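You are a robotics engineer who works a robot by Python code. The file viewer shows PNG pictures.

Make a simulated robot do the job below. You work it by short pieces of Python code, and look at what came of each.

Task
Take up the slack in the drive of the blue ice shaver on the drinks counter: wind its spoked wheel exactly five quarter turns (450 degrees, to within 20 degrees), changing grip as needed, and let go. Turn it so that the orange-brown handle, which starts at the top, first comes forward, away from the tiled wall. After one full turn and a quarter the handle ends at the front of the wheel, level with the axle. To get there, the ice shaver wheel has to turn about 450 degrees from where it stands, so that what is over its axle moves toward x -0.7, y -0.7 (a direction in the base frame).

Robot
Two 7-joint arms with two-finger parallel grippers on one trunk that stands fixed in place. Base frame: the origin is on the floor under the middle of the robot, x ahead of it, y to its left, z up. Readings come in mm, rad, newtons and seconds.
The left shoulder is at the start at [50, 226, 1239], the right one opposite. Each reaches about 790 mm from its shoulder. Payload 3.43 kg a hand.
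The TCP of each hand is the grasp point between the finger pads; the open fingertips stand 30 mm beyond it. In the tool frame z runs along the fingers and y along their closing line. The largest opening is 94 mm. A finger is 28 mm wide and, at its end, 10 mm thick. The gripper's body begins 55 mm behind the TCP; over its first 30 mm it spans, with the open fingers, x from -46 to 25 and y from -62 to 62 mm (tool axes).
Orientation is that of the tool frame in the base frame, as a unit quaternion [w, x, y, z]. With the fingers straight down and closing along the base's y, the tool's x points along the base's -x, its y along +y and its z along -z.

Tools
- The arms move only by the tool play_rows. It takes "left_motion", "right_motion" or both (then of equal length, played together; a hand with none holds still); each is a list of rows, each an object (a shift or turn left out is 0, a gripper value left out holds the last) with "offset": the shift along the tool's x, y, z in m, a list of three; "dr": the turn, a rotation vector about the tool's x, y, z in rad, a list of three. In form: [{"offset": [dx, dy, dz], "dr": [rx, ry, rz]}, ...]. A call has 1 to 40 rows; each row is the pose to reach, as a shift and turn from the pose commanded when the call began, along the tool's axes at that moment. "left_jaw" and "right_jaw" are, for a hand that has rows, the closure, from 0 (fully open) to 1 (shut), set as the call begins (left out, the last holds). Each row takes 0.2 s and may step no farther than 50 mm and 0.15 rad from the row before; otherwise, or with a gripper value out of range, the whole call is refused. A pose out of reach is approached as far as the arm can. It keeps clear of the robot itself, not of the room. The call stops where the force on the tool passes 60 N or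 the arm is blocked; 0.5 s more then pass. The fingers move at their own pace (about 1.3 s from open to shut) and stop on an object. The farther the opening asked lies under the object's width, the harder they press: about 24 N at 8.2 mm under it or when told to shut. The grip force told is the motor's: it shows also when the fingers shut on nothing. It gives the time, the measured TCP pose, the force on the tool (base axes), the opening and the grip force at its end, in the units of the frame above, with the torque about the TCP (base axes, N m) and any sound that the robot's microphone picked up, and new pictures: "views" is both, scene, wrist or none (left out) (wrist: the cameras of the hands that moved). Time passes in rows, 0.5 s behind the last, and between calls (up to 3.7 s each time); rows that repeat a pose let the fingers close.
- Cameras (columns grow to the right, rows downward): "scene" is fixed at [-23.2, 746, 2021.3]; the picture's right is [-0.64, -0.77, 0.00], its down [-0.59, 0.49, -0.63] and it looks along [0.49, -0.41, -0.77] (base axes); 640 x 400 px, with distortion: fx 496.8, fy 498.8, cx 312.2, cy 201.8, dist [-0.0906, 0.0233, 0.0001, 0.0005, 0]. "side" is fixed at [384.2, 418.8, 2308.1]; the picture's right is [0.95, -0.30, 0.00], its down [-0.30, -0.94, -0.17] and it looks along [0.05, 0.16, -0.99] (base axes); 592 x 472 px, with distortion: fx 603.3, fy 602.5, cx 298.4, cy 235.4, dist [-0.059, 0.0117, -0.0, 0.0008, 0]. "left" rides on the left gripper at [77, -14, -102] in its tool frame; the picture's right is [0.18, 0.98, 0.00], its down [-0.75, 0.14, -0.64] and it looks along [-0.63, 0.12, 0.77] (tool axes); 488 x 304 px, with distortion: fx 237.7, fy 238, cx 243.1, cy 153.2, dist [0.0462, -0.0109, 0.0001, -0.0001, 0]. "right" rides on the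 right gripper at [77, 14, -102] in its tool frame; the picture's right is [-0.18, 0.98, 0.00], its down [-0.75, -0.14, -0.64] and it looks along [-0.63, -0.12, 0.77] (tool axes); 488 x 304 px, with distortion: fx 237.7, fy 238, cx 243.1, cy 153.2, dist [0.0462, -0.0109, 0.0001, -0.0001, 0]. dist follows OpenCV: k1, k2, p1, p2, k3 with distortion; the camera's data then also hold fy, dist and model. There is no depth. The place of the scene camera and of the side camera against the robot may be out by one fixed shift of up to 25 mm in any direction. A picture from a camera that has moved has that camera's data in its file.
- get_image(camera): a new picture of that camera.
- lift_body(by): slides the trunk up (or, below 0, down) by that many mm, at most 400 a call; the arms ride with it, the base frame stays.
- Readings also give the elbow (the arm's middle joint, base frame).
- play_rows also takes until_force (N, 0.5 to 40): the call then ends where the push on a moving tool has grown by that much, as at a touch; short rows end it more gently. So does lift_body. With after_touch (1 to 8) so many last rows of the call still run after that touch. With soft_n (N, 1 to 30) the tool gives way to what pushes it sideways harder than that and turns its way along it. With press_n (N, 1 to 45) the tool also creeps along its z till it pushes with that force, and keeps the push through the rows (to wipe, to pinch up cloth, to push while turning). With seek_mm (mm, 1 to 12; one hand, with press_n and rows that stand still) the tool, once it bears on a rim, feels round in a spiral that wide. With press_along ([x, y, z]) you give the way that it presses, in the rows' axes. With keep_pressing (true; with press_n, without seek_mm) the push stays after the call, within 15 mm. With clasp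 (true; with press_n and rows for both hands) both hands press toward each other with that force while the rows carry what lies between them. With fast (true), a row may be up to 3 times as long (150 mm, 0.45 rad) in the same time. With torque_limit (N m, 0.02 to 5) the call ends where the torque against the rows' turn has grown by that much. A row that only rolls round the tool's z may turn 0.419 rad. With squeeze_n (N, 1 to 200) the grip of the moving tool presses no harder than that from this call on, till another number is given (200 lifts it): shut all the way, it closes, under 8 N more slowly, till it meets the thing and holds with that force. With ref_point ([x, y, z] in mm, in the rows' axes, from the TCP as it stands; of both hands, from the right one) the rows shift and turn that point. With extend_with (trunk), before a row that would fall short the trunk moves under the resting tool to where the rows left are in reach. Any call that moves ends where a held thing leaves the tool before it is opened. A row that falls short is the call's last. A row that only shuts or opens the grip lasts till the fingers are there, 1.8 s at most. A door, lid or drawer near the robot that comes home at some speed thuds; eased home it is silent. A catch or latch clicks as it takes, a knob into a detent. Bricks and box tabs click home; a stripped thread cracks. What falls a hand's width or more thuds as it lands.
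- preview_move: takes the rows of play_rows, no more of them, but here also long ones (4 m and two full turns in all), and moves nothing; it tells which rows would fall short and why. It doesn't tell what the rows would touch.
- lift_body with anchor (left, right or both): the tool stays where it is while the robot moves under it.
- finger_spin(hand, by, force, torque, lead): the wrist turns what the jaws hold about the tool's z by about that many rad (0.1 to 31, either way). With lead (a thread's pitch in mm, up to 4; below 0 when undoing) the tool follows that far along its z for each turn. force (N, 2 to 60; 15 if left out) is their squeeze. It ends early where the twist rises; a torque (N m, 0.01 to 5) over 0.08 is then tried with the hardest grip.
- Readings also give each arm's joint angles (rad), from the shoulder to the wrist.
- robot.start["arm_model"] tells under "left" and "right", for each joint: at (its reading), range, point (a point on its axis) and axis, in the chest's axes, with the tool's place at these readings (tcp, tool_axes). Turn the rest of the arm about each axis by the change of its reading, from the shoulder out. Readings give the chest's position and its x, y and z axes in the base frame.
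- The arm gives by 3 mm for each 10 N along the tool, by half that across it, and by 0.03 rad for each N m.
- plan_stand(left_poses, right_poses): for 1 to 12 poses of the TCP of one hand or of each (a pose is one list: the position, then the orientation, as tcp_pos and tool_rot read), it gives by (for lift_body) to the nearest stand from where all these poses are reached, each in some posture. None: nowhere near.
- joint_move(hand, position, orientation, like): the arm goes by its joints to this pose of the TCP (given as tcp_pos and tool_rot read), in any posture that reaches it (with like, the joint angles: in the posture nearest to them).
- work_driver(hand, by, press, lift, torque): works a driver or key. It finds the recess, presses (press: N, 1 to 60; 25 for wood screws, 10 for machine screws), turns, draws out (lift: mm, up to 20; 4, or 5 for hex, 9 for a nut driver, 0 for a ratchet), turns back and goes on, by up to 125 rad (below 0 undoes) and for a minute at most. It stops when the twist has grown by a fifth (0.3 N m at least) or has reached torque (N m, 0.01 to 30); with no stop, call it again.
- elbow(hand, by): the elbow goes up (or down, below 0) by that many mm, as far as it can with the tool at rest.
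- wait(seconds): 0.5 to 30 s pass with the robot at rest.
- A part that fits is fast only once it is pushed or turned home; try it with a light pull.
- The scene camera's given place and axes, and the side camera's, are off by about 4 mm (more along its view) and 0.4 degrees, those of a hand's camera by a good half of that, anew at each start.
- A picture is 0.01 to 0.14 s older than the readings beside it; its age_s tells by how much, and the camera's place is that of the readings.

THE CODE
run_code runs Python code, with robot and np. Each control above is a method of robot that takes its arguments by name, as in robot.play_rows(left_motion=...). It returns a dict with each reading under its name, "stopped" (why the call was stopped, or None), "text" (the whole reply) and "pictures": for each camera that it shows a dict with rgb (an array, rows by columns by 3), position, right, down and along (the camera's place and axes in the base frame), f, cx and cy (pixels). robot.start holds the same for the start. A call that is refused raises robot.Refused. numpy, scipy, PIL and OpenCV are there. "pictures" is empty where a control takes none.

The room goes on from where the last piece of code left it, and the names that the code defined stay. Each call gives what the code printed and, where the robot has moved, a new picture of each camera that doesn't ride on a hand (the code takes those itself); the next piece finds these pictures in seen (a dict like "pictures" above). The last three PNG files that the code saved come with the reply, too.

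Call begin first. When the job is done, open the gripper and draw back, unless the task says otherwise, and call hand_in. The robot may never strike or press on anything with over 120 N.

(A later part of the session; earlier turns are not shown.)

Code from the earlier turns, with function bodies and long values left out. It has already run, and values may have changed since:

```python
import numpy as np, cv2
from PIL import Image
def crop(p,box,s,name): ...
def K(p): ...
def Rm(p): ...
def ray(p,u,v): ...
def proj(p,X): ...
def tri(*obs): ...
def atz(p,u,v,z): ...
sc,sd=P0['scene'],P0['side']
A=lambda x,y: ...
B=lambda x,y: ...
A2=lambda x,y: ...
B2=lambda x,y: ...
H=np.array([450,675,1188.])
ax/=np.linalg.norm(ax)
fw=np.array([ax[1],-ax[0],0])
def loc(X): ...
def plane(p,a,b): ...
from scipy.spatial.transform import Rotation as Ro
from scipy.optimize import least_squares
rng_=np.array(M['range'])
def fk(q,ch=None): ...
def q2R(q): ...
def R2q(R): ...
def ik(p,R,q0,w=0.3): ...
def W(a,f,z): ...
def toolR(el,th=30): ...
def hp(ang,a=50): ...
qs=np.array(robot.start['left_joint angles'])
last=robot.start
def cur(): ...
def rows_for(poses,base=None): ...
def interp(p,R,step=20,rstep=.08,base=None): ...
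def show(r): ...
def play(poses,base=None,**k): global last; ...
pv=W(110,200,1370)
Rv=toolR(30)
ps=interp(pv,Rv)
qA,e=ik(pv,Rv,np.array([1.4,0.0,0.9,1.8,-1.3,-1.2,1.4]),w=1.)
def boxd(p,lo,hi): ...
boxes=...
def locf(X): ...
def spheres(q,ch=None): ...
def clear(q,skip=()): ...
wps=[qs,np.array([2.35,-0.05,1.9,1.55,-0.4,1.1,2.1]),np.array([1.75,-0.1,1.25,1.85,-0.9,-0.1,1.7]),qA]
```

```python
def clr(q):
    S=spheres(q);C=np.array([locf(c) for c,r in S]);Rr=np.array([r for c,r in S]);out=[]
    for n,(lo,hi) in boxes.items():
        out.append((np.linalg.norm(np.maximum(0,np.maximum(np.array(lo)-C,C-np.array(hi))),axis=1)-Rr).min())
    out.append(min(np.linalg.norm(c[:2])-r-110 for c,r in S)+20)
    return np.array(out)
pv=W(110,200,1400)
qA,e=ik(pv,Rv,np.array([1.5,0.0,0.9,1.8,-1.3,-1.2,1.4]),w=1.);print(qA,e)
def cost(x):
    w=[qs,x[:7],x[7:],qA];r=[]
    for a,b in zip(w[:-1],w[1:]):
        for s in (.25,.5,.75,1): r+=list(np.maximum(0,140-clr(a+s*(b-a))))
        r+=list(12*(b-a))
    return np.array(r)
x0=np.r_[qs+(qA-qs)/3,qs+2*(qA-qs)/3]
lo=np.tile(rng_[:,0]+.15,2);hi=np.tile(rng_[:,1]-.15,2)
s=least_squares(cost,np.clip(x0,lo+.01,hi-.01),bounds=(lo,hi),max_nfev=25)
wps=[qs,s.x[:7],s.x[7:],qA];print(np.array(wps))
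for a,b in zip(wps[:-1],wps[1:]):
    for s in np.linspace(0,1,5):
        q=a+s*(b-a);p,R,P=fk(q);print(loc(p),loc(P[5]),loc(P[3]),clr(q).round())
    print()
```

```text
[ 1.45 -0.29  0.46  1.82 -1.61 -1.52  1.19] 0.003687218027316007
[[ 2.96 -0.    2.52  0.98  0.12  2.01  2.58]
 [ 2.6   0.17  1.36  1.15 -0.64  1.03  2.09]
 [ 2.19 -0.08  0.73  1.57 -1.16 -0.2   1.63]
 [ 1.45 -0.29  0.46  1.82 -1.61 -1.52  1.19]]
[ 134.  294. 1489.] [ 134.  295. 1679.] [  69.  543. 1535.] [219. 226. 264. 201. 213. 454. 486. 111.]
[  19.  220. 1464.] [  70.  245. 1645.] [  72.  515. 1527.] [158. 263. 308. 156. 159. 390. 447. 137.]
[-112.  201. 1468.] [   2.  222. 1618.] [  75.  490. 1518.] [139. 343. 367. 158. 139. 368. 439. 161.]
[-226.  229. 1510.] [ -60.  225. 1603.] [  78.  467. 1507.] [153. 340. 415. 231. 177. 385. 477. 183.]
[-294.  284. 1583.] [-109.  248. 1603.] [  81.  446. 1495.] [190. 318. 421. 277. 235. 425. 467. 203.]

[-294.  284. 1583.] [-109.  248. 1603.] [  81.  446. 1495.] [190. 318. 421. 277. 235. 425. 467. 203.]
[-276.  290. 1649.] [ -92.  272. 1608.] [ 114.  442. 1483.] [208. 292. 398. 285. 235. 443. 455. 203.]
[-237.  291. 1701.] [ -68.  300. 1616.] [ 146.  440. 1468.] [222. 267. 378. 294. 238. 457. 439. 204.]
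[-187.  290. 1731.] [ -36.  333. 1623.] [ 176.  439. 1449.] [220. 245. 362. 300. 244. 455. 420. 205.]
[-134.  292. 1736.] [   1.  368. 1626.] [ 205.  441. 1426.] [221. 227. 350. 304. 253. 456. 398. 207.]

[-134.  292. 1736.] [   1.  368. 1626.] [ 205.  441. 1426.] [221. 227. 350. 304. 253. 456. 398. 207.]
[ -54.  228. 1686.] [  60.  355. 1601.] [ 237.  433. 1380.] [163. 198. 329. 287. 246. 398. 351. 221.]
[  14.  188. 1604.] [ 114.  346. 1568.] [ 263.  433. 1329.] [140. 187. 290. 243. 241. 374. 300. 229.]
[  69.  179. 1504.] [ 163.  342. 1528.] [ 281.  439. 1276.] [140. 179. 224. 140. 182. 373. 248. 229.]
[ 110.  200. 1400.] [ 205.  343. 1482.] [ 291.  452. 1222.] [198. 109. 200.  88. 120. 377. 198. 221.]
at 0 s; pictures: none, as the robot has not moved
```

```python
for q in wps[1:]:
    p,R,_=fk(q)
    last=robot.joint_move(hand='left',position=p.tolist(),orientation=R2q(R),like=q.tolist());show(last)
    if last['stopped'] or np.abs(np.array(last['left_joint angles'])-q).max()>.6: print('differs');break
def pic(name=None,s=2):
    p=robot.get_image(camera='left')['pictures']['left']
    if name: Image.fromarray(p['rgb']).resize((488*s,304*s),Image.BICUBIC).save(name)
    return p
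L1=pic('a.png')
```

```text
Traceback (most recent call last):
  File "code10", line 4, in <module>
    last=robot.joint_move(hand='left',position=p.tolist(),orientation=R2q(R),like=q.tolist());show(last)
Refused: it found no way there; nothing moved
at 0 s; pictures: scene, side
```

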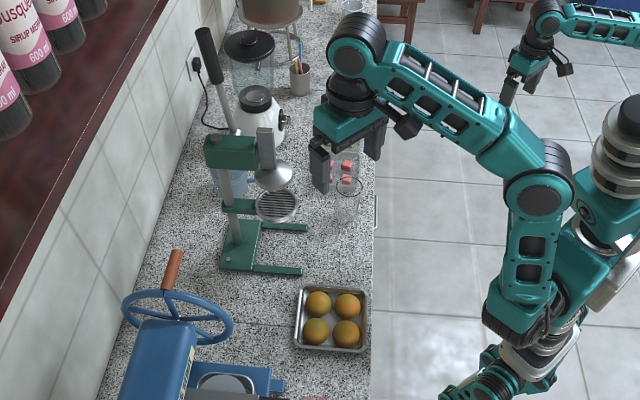

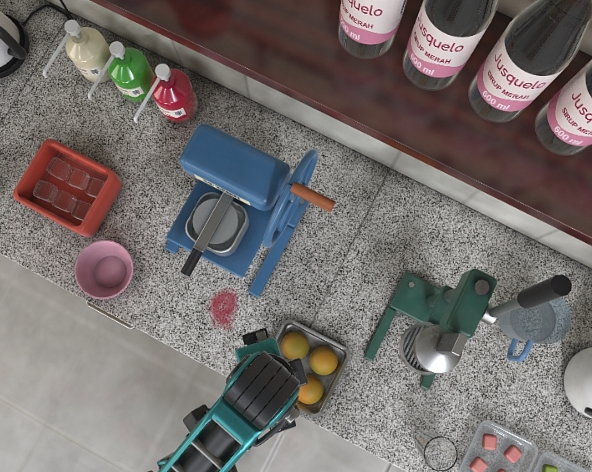

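```python
path=[]
for a,b in zip(wps[:-1],wps[1:]):
    for s_ in np.arange(1,14)/13: path.append(fk(a+s_*(b-a))[:2])
print(robot.preview_move(left_motion=rows_for(path))['text'])
print(robot.preview_move(left_motion=rows_for(path[:13]))['text'])
# only open the wrist
q1=qs.copy();q1[5]=1.2
p,R,_=fk(q1);print(loc(p),clr(q1))
print(robot.preview_move(left_motion=rows_for(interp(p,R)))['text'])
```

```text
left hand would fall short: row 34 (row 34: joint 7 at its end (1 is at the shoulder); short by 28.0 mm and 5.044 rad; another posture of the arm reaches the last pose; with extend_with the robot looks for a place from which the rows are in reach)
every row is in reach
[ 167.  160. 1549.] [103.26 190.56 192.06 234.5  290.88 335.44 522.4  111.21]
every row is in reach
at 0 s; pictures: scene, side
```

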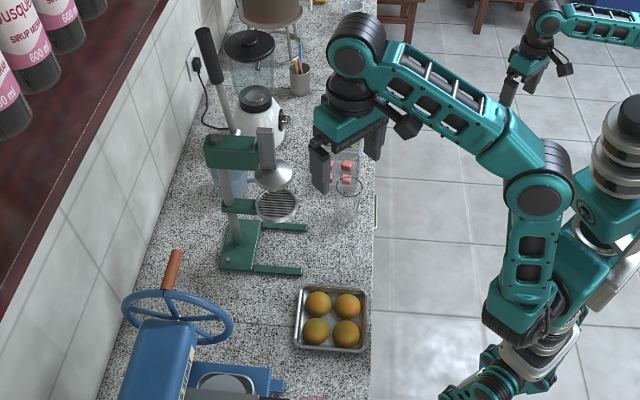

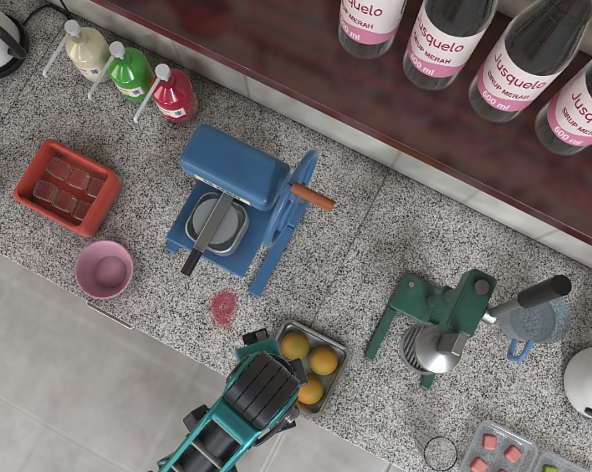

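```python
path=[fk(wps[0]+s_*(wps[1]-wps[0]))[:2] for s_ in np.arange(1,25)/24]
r=play(path)
print(clr(np.array(r['left_joint angles'])))
```

```text
stop None t 5.2 tcp [39.4, 672.0, 1583.8] [-294.  287. 1584.] F [-0.1, -0.2, -0.2] T [0.01, 0.01, 0.06] w 93.9 0.1 q [2.571, 0.176, 1.312, 1.15, -0.572, 1.019, 2.056] elb [  86.  442. 1491.] chest [1.2, -0.1, 1238.8]
[190.8  309.22 413.56 275.79 230.9  425.8  461.98 207.72]
at 5 s; pictures: scene, side
```

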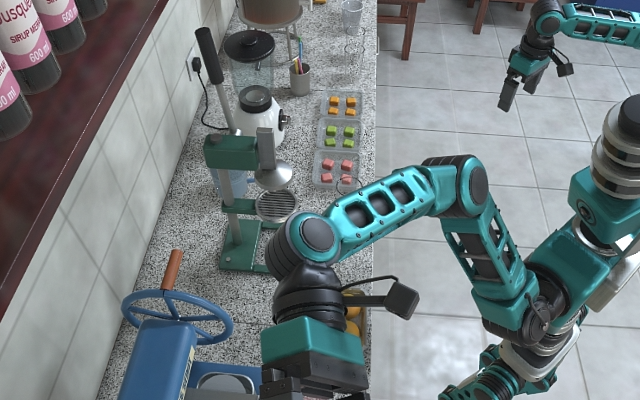

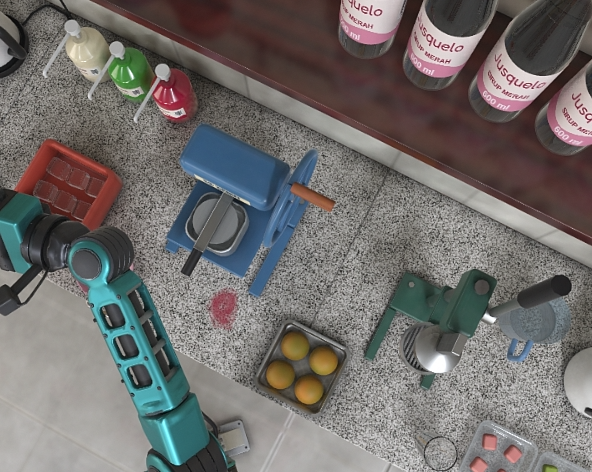

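```python
def pic(name=None,s=2):
    p=robot.get_image(camera='left')['pictures']['left']
    if name: Image.fromarray(p['rgb']).resize((488*s,304*s),Image.BICUBIC).save(name)
    return p
S0=dict(seen)
for q in [wps[2],(wps[2]+wps[3])/2,wps[3]]:
    p,R,_=fk(q)
    last=robot.joint_move(hand='left',position=p.tolist(),orientation=R2q(R),like=q.tolist());show(last)
    if last['stopped'] or np.abs(np.array(last['left_joint angles'])-q).max()>.6: print('differs');break
L1=pic('a.png')
```

```text
stop None t 7.3 tcp [149.9, 558.0, 1736.4] [-135.  293. 1736.] F [0.1, 0.9, 0.3] T [0.0, -0.01, 0.01] w 93.9 0.1 q [2.285, -0.175, 0.89, 1.566, -0.661, -0.075, 0.984] elb [ 208.  476. 1447.] chest [1.4, -0.0, 1239.2]
differs
at 7 s; pictures: scene, side, a.png
```

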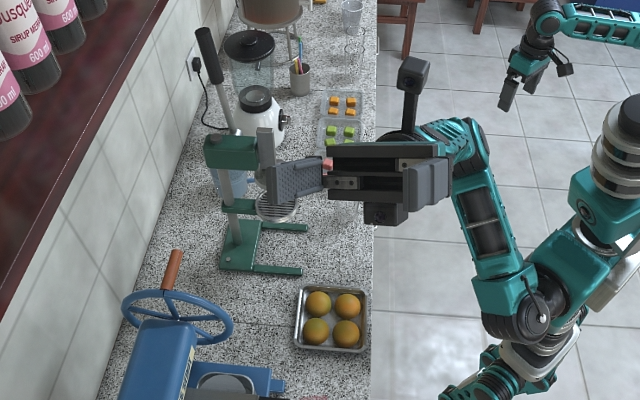

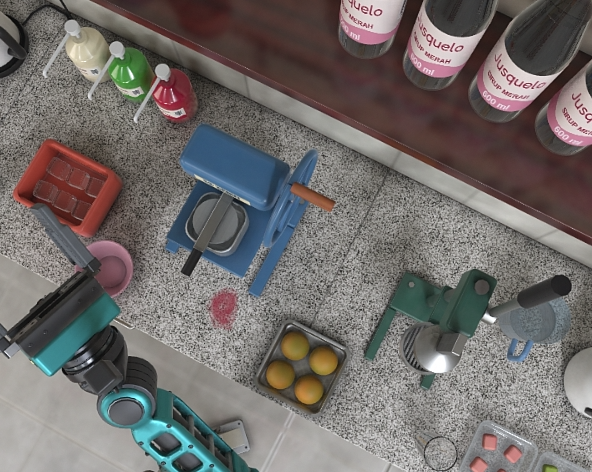

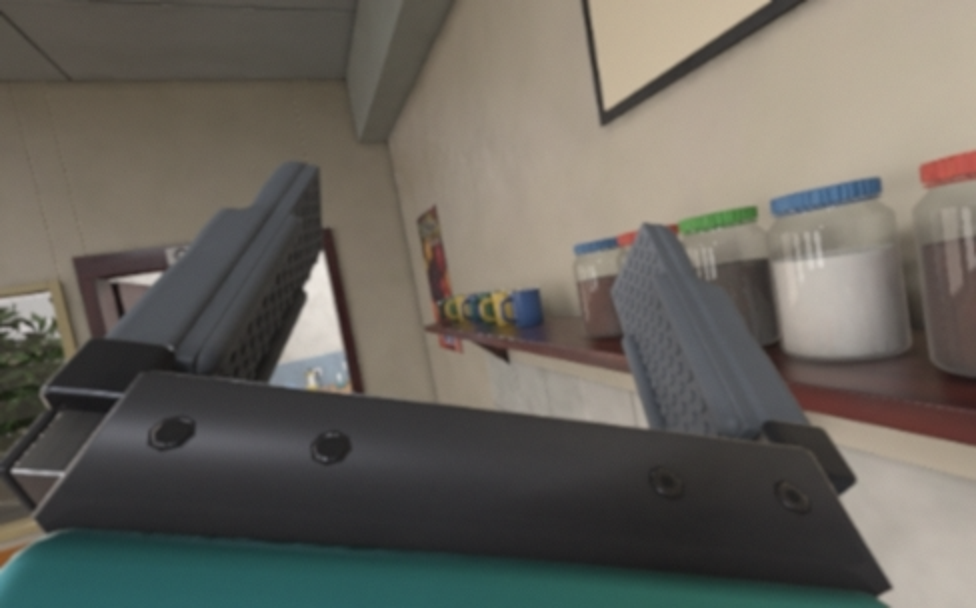

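```python
for q in [(wps[2]+wps[3])/2,wps[3]]:
    p,R,_=fk(q)
    last=robot.joint_move(hand='left',position=p.tolist(),orientation=R2q(R),like=q.tolist());show(last)
    if last['stopped'] or np.abs(np.array(last['left_joint angles'])-q).max()>.6: print('differs');break
print(clr(np.array(last['left_joint angles'])))
L1=pic('a.png')
```

```text
stop None t 9.0 tcp [330.5, 530.3, 1603.1] [  14.  187. 1603.] F [-0.3, -0.2, 0.1] T [-0.03, 0.03, 0.01] w 93.9 0.0 q [1.813, -0.175, 0.586, 1.689, -1.384, -0.867, 1.421] elb [ 260.  431. 1326.] chest [0.6, -0.6, 1238.4]
stop None t 10.5 tcp [389.8, 454.2, 1399.5] [ 110.  201. 1400.] F [0.2, -0.3, -0.9] T [0.0, 0.0, -0.01] w 93.9 0.1 q [1.447, -0.283, 0.45, 1.824, -1.606, -1.529, 1.19] elb [ 292.  452. 1221.] chest [0.9, -0.4, 1238.6]
[197.96 108.   198.46  87.73 120.47 376.68 195.32 221.42]
at 11 s; pictures: scene, side, a.png
```

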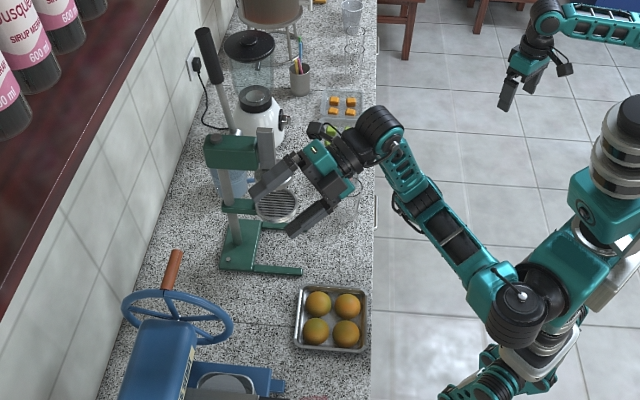

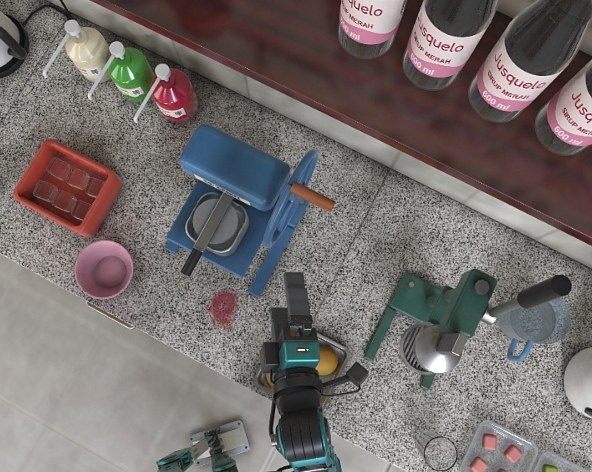

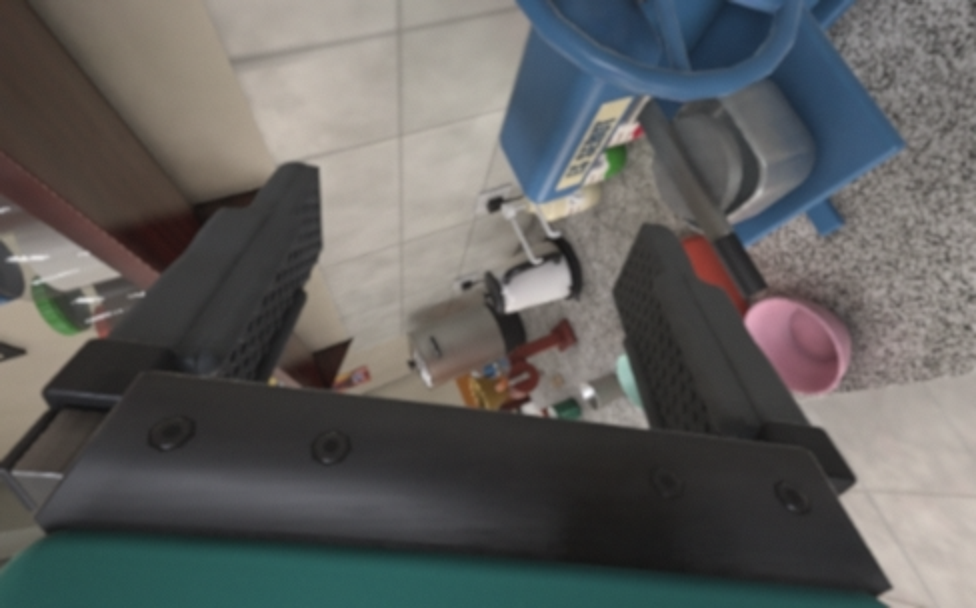

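```python
def check(poses):
    q=np.array(last['left_joint angles']);m=None
    for p,R in poses:
        q,e=ik(p,R,q,w=1.);c=clr(q);m=c if m is None else np.minimum(m,c)
    print(dict(zip(list(boxes)+['head'],m.round())),q,round(e,1))
    print(robot.preview_move(left_motion=rows_for(poses))['text'])
ps=interp(W(120,130,1320),toolR(22,8),step=10,rstep=.04);check(ps)
play(ps);L2=pic('a.png')
ps=interp(W(120,110,1200),toolR(5,10),step=10,rstep=.04);check(ps)
play(ps);L3=pic('b.png')
```

```text
{'shelf': np.float64(199.0), 'juicer': np.float64(76.0), 'lever': np.float64(194.0), 'wheel': np.float64(18.0), 'shaver': np.float64(88.0), 'wall': np.float64(310.0), 'counter': np.float64(103.0), 'head': np.float64(228.0)} [ 1.16 -0.08  0.51  2.01 -0.87 -1.56  1.2 ] 0.0
every row is in reach
stop None t 13.2 tcp [446.2, 497.3, 1320.0] [ 121.  131. 1320.] F [0.5, 0.0, -0.2] T [0.0, 0.03, -0.01] w 93.9 0.0 q [1.197, -0.159, 0.579, 2.012, -0.918, -1.482, 1.152] elb [ 257.  427. 1147.] chest [1.2, -0.4, 1242.0]
{'shelf': np.float64(230.0), 'juicer': np.float64(66.0), 'lever': np.float64(189.0), 'wheel': np.float64(14.0), 'shaver': np.float64(65.0), 'wall': np.float64(303.0), 'counter': np.float64(6.0), 'head': np.float64(168.0)} [ 0.51  0.02  0.46  2.11 -0.65 -1.08  1.71] 0.0
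every row is in reach
stop None t 16.1 tcp [460.1, 513.3, 1200.4] [ 119.  109. 1200.] F [0.7, -0.7, 0.1] T [-0.01, 0.04, -0.01] w 93.9 0.0 q [0.641, -0.185, 0.623, 2.105, -0.656, -0.93, 1.47] elb [ 194.  500. 1011.] chest [0.2, 0.1, 1238.9]
at 16 s; pictures: scene, side, a.png, b.png
```

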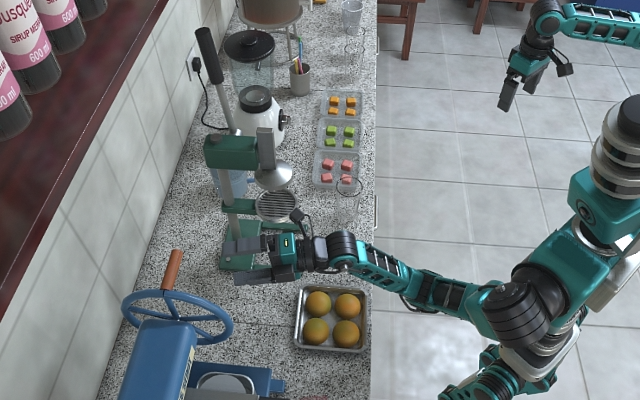

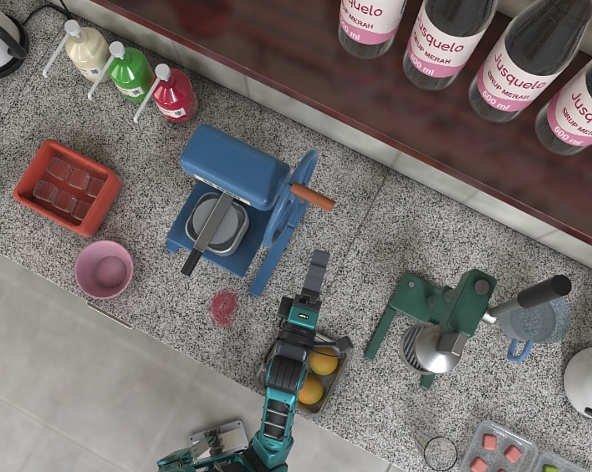

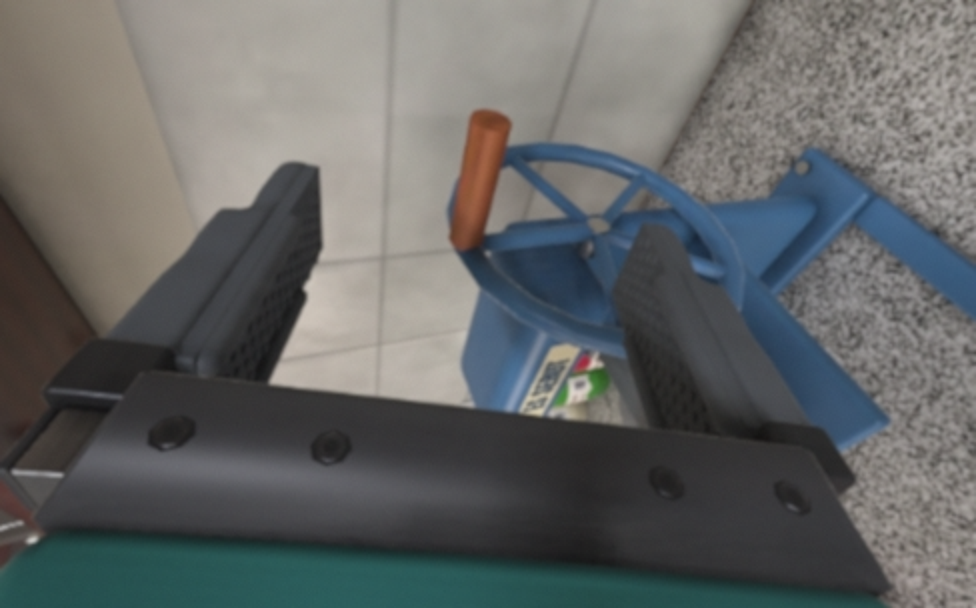

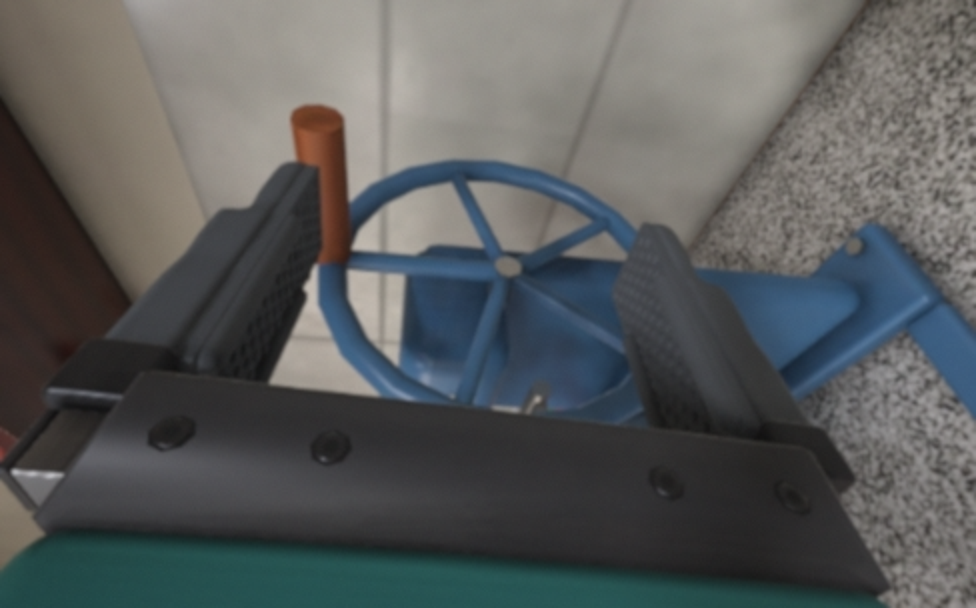

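```python
crop(L2,(210,40,390,190),6,'a.png');crop(L3,(135,40,335,220),6,'b.png')
a2=lambda x,y:(L2,x/2-.5,y/2-.5);a3=lambda x,y:(L3,x/2-.5,y/2-.5)
for n,o in [('tip',(a2(490,120),a3(318,119))),('hub',(a2(597,226),a3(509,266))),('bolt',(a2(803,167),a3(854,245))),('s288',(a2(512,154),a3(456,171))),('s216',(a2(645,177),a3(611,219)))]:
    X,e=tri(*o);print(n,X,e,locf(X))
```

```text
tip [ 519.7  610.2 1264.3] [np.float64(0.8), np.float64(0.8)] [  95.15   -1.72 1264.3 ]
hub [ 463.5  670.5 1161.9] [np.float64(0.5), np.float64(0.5)] [  12.84   -6.13 1161.9 ]
bolt [502.6 722.7 875. ] [np.float64(0.3), np.float64(0.3)] [  4.77 -70.85 875.  ]
s288 [ 526.9  732.6 1193.4] [np.float64(1.3), np.float64(1.3)] [  15.39  -94.84 1193.4 ]
s216 [ 501.4  708.7 1084. ] [np.float64(0.2), np.float64(0.2)] [  13.62  -59.93 1084.  ]
at 16 s; pictures: a.png, b.png
```

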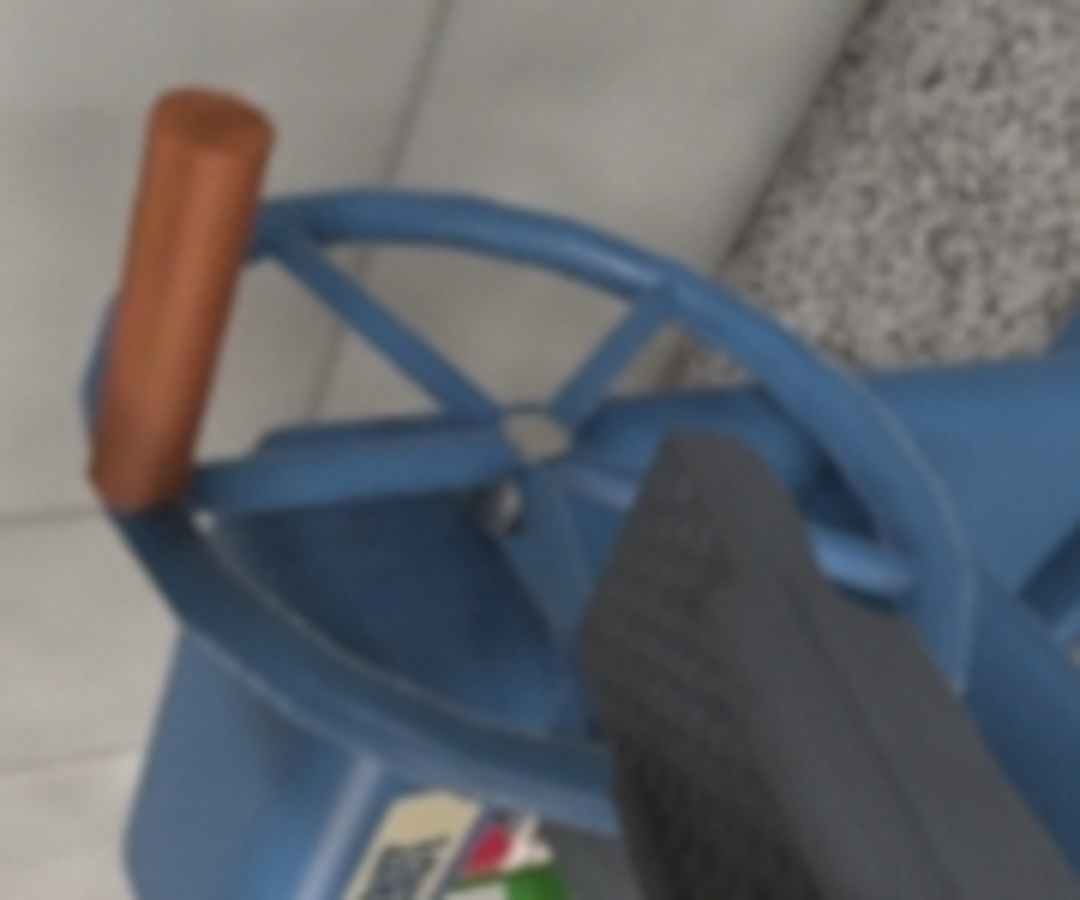

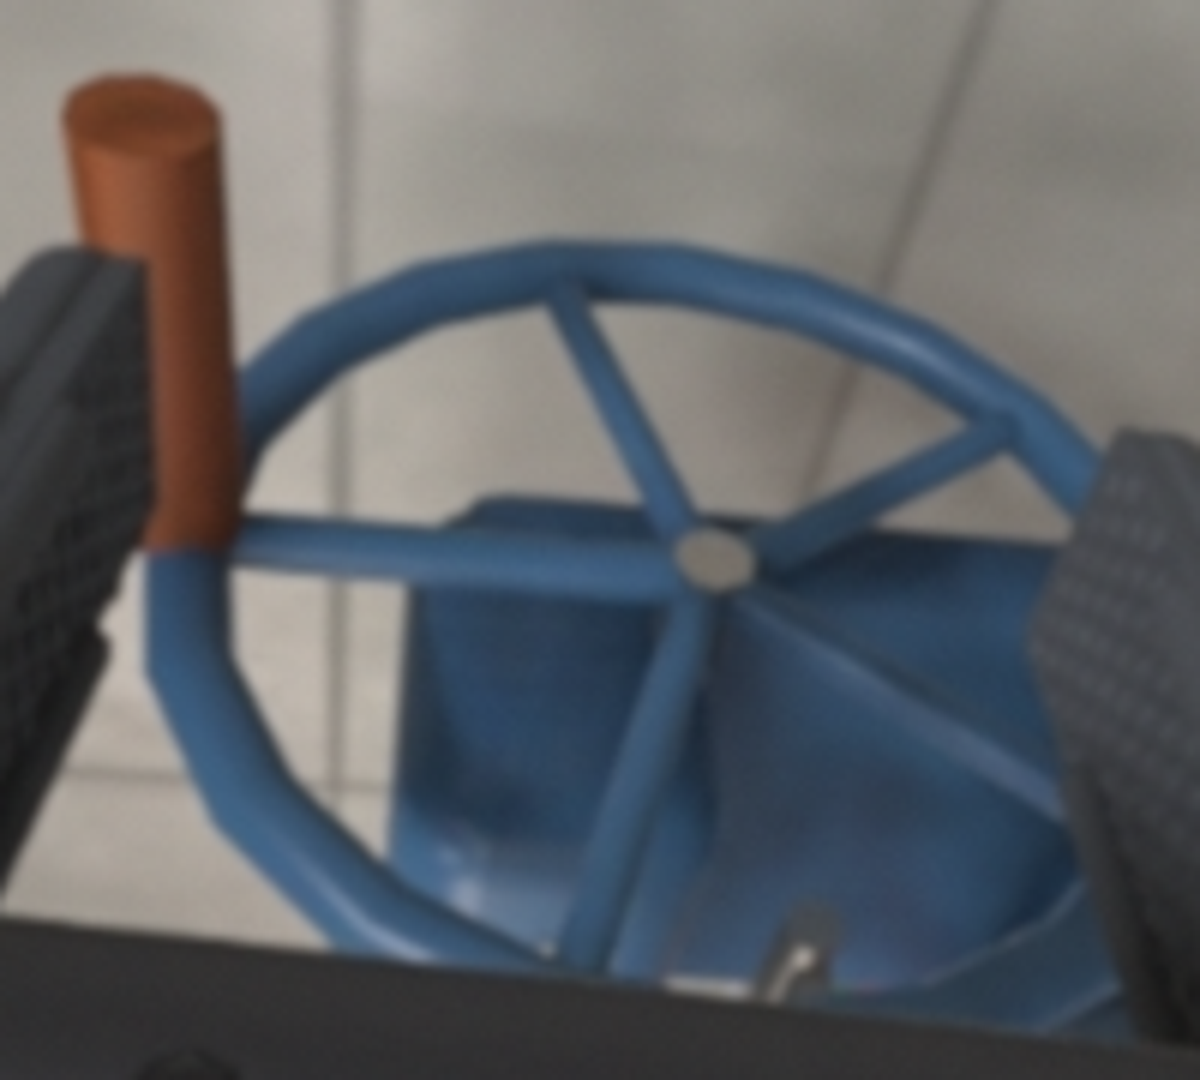

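```python
boxes['shelf']=([-900,-260,1555],[900,0,1950]);boxes['juicer']=([322,-25,860],[445,185,1312]);boxes['counter']=([-900,-260,0],[900,400,940])
boxes['wheel']=([-5,-118,1050],[22,108,1275]);boxes['shaver']=([-220,-70,860],[0,270,1240])
ps=interp(W(140,30,1185),toolR(15,20),step=10,rstep=.04);check(ps)
```

```text
{'shelf': np.float64(297.0), 'juicer': np.float64(42.0), 'lever': np.float64(130.0), 'wheel': np.float64(57.0), 'shaver': np.float64(59.0), 'wall': np.float64(216.0), 'counter': np.float64(27.0), 'head': np.float64(158.0)} [ 0.79  0.06  0.47  1.64 -0.94 -1.12  1.86] 0.0
every row is in reach
at 16 s; pictures: scene, side
```

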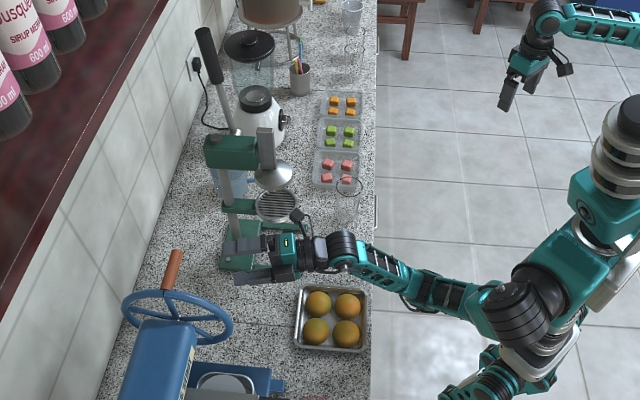

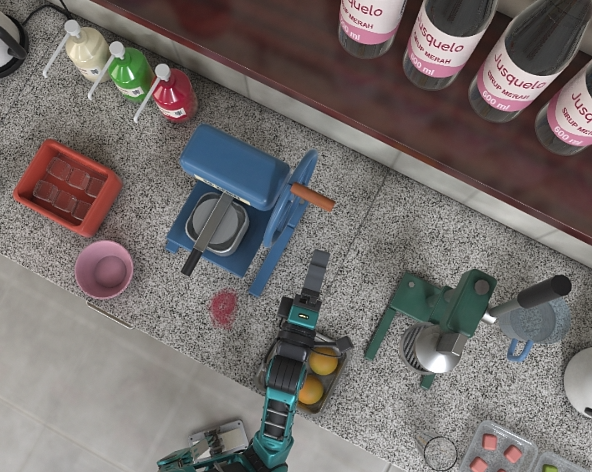

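```python
play(ps);L4=pic('a.png',3)
```

```text
stop None t 18.4 tcp [529.4, 556.0, 1183.4] [ 140.   31. 1183.] F [0.4, -1.0, 0.0] T [0.02, -0.04, -0.06] w 93.9 0.1 q [0.906, -0.115, 0.679, 1.635, -1.072, -0.929, 1.73] elb [ 219.  445. 1066.] chest [0.2, -0.2, 1238.9]
at 18 s; pictures: scene, side, a.png
```

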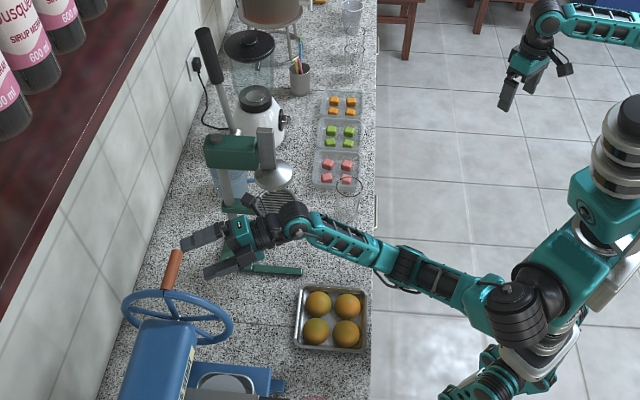

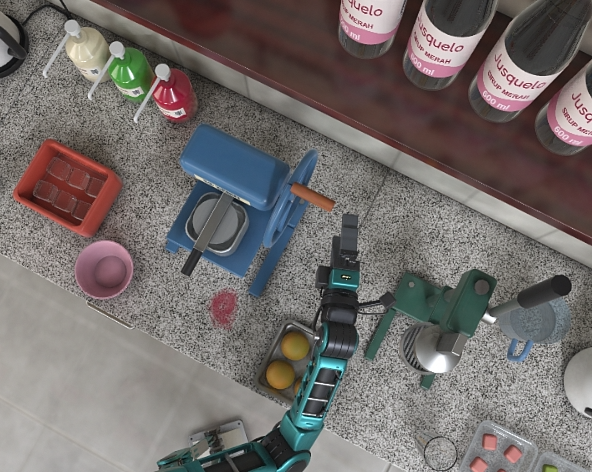

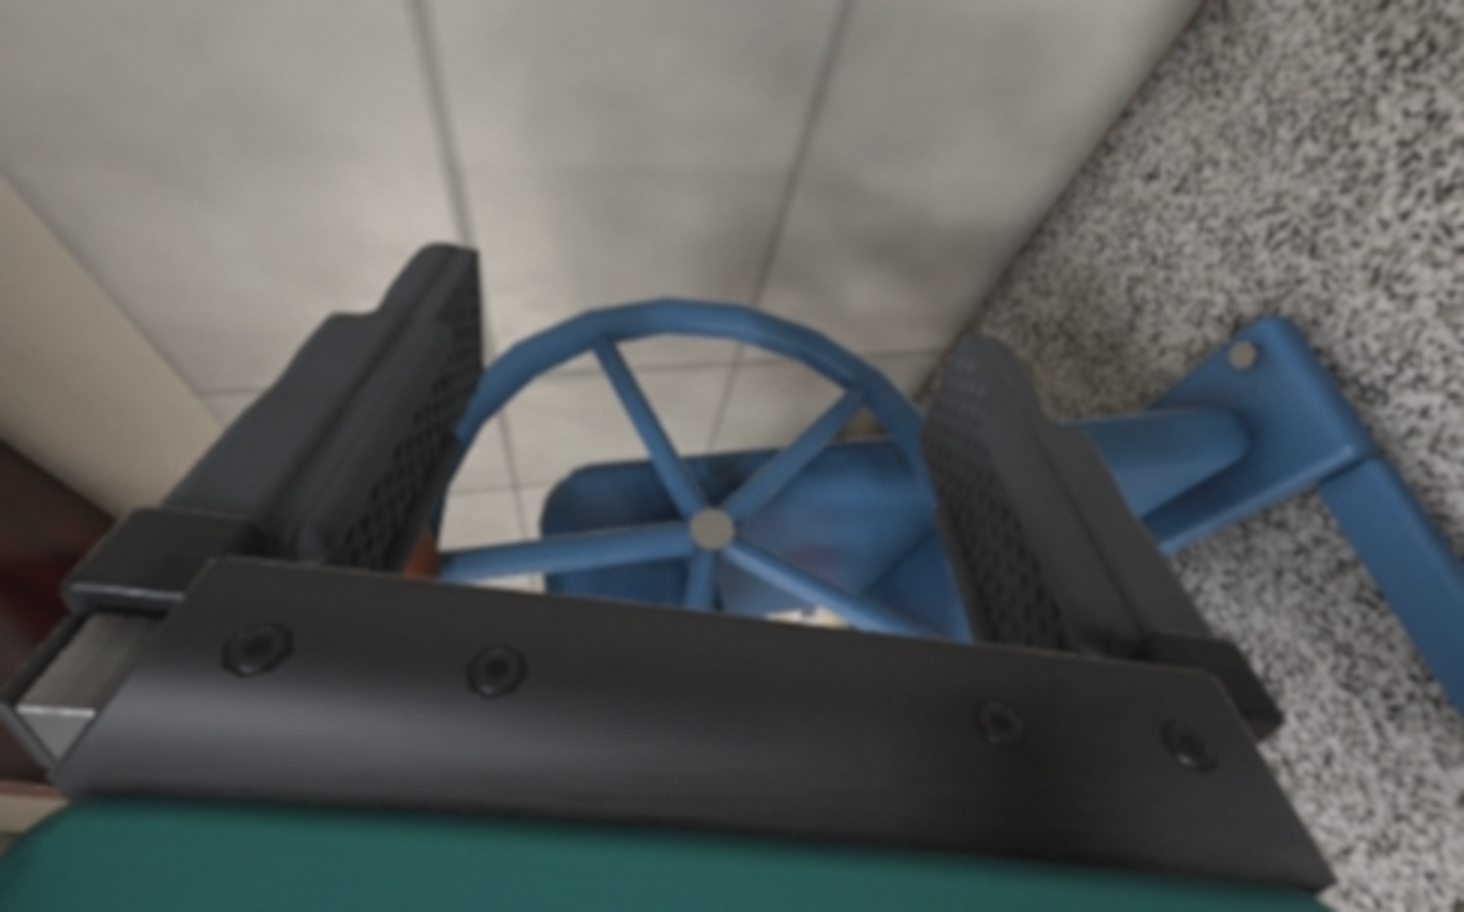

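```python
a2=lambda x,y:(L2,210+x/6-.5,40+y/6-.5);a3=lambda x,y:(L3,135+x/6-.5,40+y/6-.5);a4=lambda x,y:(L4,x/3-.5,y/3-.5)
o2=lambda x,y:(L2,x/2-.5,y/2-.5);o3=lambda x,y:(L3,x/2-.5,y/2-.5)
obs={'hub':[a2(535,435),a3(714,561),a4(712,528)],'tip':[a2(212,120),a3(142,116)],'bolt':[o2(803,167),o3(854,245),a4(1243,355)],
's288':[a2(270,225),a3(553,268),a4(593,325)],'s216':[a2(668,280),a3(1020,415),a4(872,383)]}
for n,o in obs.items():
    X,e=tri(*o);print(n,X,e,locf(X))
# axle yaw from long straight edges in side view
def yaw(p,a,b,z):
    d=atz(p,*b,z)-atz(p,*a,z);return np.degrees(np.arctan2(d[1],d[0]))
Bp=lambda x,y:(150+x/5-.5,110+y/5-.5)
print('handle',yaw(sd,Bp(716,386),Bp(912,482),1288),'plate',yaw(sd,Bp(84,640),Bp(464,838),1057),'leg',yaw(sd,Bp(722,588),Bp(545,932),900),'wheel',yaw(sd,Bp(820,198),Bp(585,684),1188),'now',np.degrees(np.arctan2(ax[1],ax[0])))
print('counter edge',yaw(sd,(0,256),(372,466),885))
```

```text
hub [ 463.5  668.  1162.5] [np.float64(1.0), np.float64(1.2), np.float64(0.4)] [  14.58   -4.33 1162.5 ]
tip [ 519.5  609.2 1264.4] [np.float64(0.7), np.float64(0.7)] [  95.7    -0.86 1264.4 ]
bolt [502.1 719.6 878.5] [np.float64(0.7), np.float64(0.2), np.float64(0.5)] [  6.56 -68.27 878.5 ]
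s288 [ 528.2  736.8 1193.9] [np.float64(0.6), np.float64(0.9), np.float64(0.8)] [  13.41  -98.77 1193.9 ]
s216 [ 503.3  711.9 1082.5] [np.float64(1.6), np.float64(1.3), np.float64(1.7)] [  12.77  -63.56 1082.5 ]
handle -44.52032561097018 plate -45.066648802253056 leg -134.49061916912905 wheel -132.8233070990668 now -43.946589524575096
counter edge -46.144237594477524
at 18 s; pictures: none, as the robot has not moved
```

```python
p_back=W(120,130,1230);R_back=toolR(15,15)
H=np.array([463.5,668,1162.5]);ax=np.array([1,-1,0])/2**.5;fw=np.array([-1,-1,0])/2**.5;RAD=101
for n,(lo,hi) in boxes.items(): boxes[n]=(list(np.array(lo)+[-14,2,0]),list(np.array(hi)+[-14,2,0]))
Rg=toolR(45);pg=hp(1,50);pre=pg-75*Rg[:,2]
ps=interp(p_back,R_back,step=15,rstep=.05)
ps+=interp(W(100,140,1320),toolR(35,25),step=15,rstep=.05,base=ps[-1])
ps+=interp(pre,Rg,step=15,rstep=.05,base=ps[-1]);print(len(ps),loc(pre));check(ps)
```

```text
23 [  87.   48. 1309.]
{'shelf': np.float64(149.0), 'juicer': np.float64(44.0), 'lever': np.float64(132.0), 'wheel': np.float64(51.0), 'shaver': np.float64(67.0), 'wall': np.float64(215.0), 'counter': np.float64(32.0), 'head': np.float64(192.0)} [ 1.42  0.09  0.58  1.27 -1.31 -1.58  1.42] 0.0
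every row is in reach
at 18 s; pictures: scene, side
```

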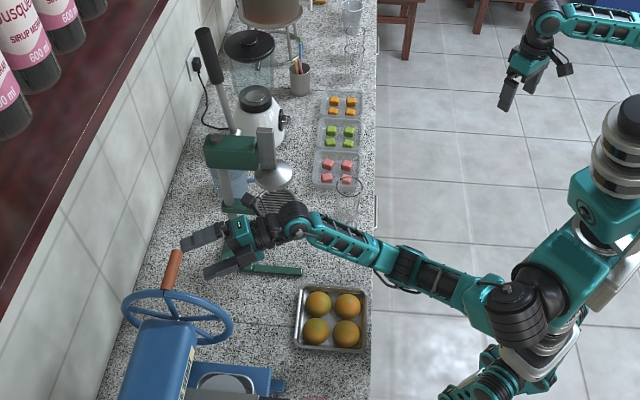

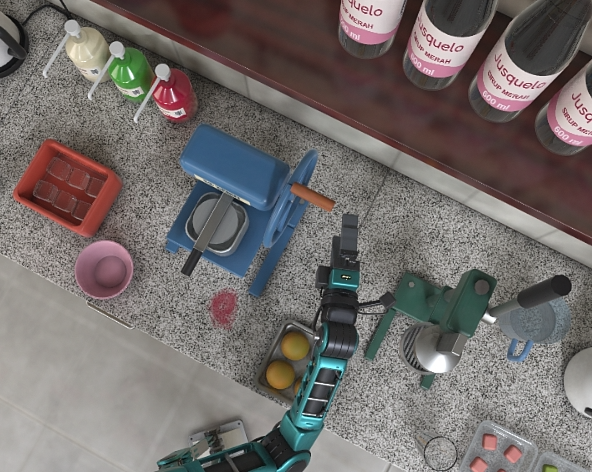

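```python
play(ps)
def overlay(p,name,ang=None,s=2,box=None):
    im=np.array(Image.fromarray(p['rgb']).resize((p['rgb'].shape[1]*s,p['rgb'].shape[0]*s),Image.BICUBIC))
    def dot(X,c,r=2):
        if (X-p['position'])@p['along']<30: return
        u,v=proj(p,X)[0]
        if abs(u)<2000 and abs(v)<2000: cv2.circle(im,(int((u+.5)*s),int((v+.5)*s)),r,c,-1)
    for t in range(0,360,10): dot(hp(t,-2),(255,255,0),1)
    dot(H,(255,0,0),3)
    if ang is not None:
        for a in (10,30,50,81): dot(hp(ang,a),(0,255,0),3)
    Image.fromarray(im).save(name)
L5=pic();overlay(L5,'a.png',1)
```

```text
stop None t 23.4 tcp [492.2, 572.5, 1310.9] [  88.   47. 1311.] F [0.7, -0.1, 0.0] T [0.0, -0.03, 0.01] w 93.9 0.1 q [1.412, 0.113, 0.543, 1.265, -1.279, -1.599, 1.435] elb [ 203.  362. 1206.] chest [0.5, 0.6, 1239.9]
at 23 s; pictures: scene, side, a.png
```

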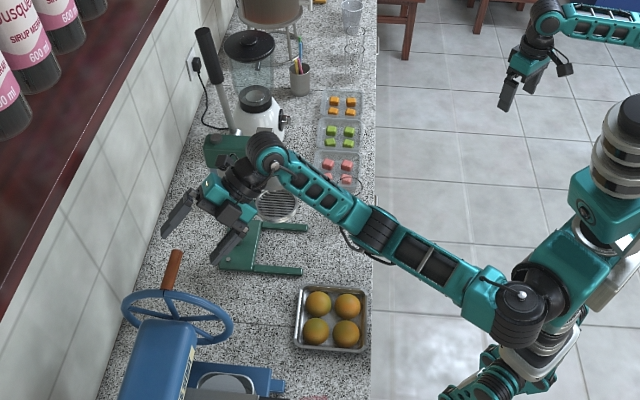

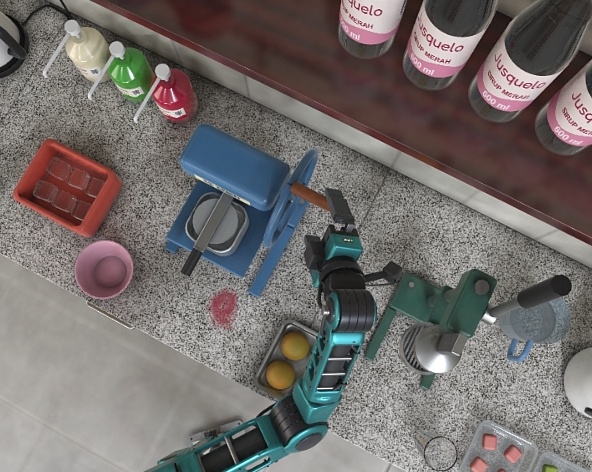

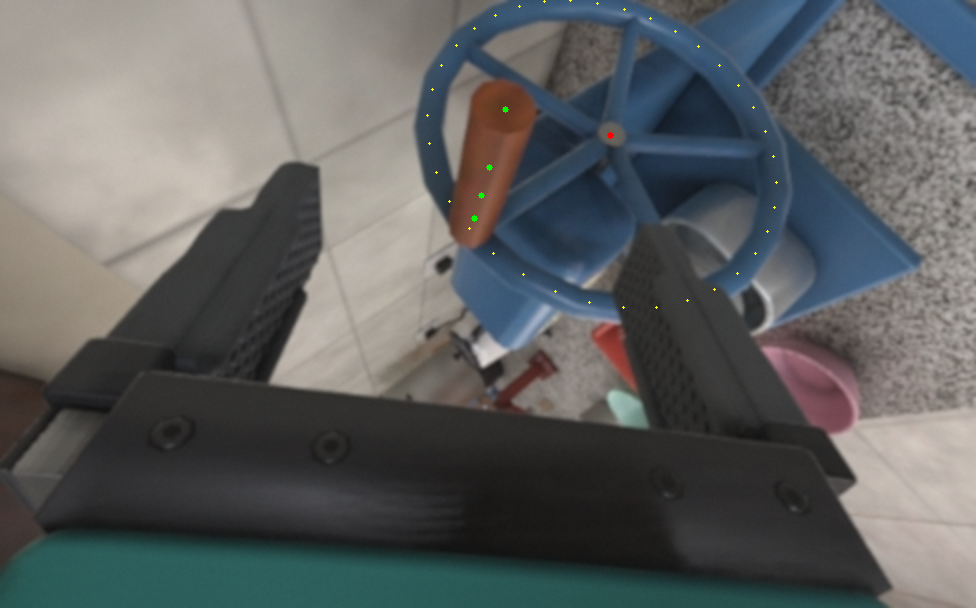

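```python
pg=hp(.5,50)
play(interp(pg,Rg,step=10),left_jaw=0.35,until_force=8)
L6=pic();overlay(L6,'a.png',.5)
if not last['stopped']:
    play([(pg,Rg)]*8,left_jaw=1.0,squeeze_n=20)
    L7=pic();overlay(L7,'b.png',.5);print(last['text'])
```

```text
stop None t 26.9 tcp [497.2, 632.7, 1263.3] [  49.    1. 1263.] F [-1.4, 0.1, -0.6] T [-0.04, -0.02, -0.01] w 61.2 0.1 q [1.36, 0.222, 0.627, 1.157, -1.197, -1.471, 1.48] elb [ 171.  344. 1194.] chest [0.5, 0.6, 1239.9]
stop None t 28.5 tcp [497.8, 631.9, 1262.7] [  50.    1. 1263.] F [-1.7, -2.4, 0.0] T [-0.01, 0.05, 0.02] w 26.3 18.2 q [1.358, 0.222, 0.625, 1.157, -1.196, -1.47, 1.47] elb [ 173.  344. 1191.] chest [0.3, 0.5, 1239.8]
time_s: 28.5
left_tcp_pos: [497.8, 631.9, 1262.7]
left_tool_rot: [-0.43, 0.862, -0.255, -0.082]
left_force: [-1.7, -2.4, 0.0]
left_mean force: [-0.56, -0.45, -0.23]
left_wrist_torque: [-0.01, 0.05, 0.02]
left_grip_width: 26.3
left_grip_force: 18.2
left_joint angles: [1.358, 0.222, 0.625, 1.157, -1.196, -1.47, 1.47]
left_elbow: [342.7, 302.7, 1191.1]
right_tcp_pos: [381.1, -225.8, 1292.2]
right_tool_rot: [0.001, 0.001, 1.0, 0.0]
right_force: [-0.4, -0.2, 0.1]
right_mean force: [0.1, 0.09, -0.08]
right_wrist_torque: [0.01, 0.01, 0.01]
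right_grip_width: 94.0
right_grip_force: 0.2
right_joint angles: [-0.405, 2.423, 0.84, 1.768, 2.368, -1.62, 0.747]
right_elbow: [155.5, -414.9, 1451.6]
left joints allow a turn about the tool's z of: [5.061, -1.571]
trunk travel left (down, up): [-267.0, 0.0]
chest position: [0.3, 0.5, 1239.8]
chest axes: [[1.0, 0.0, 0.0002], [0.0, 1.0, 0.0001], [-0.0002, -0.0001, 1.0]]
at 29 s; pictures: scene, side, a.png, b.png
```

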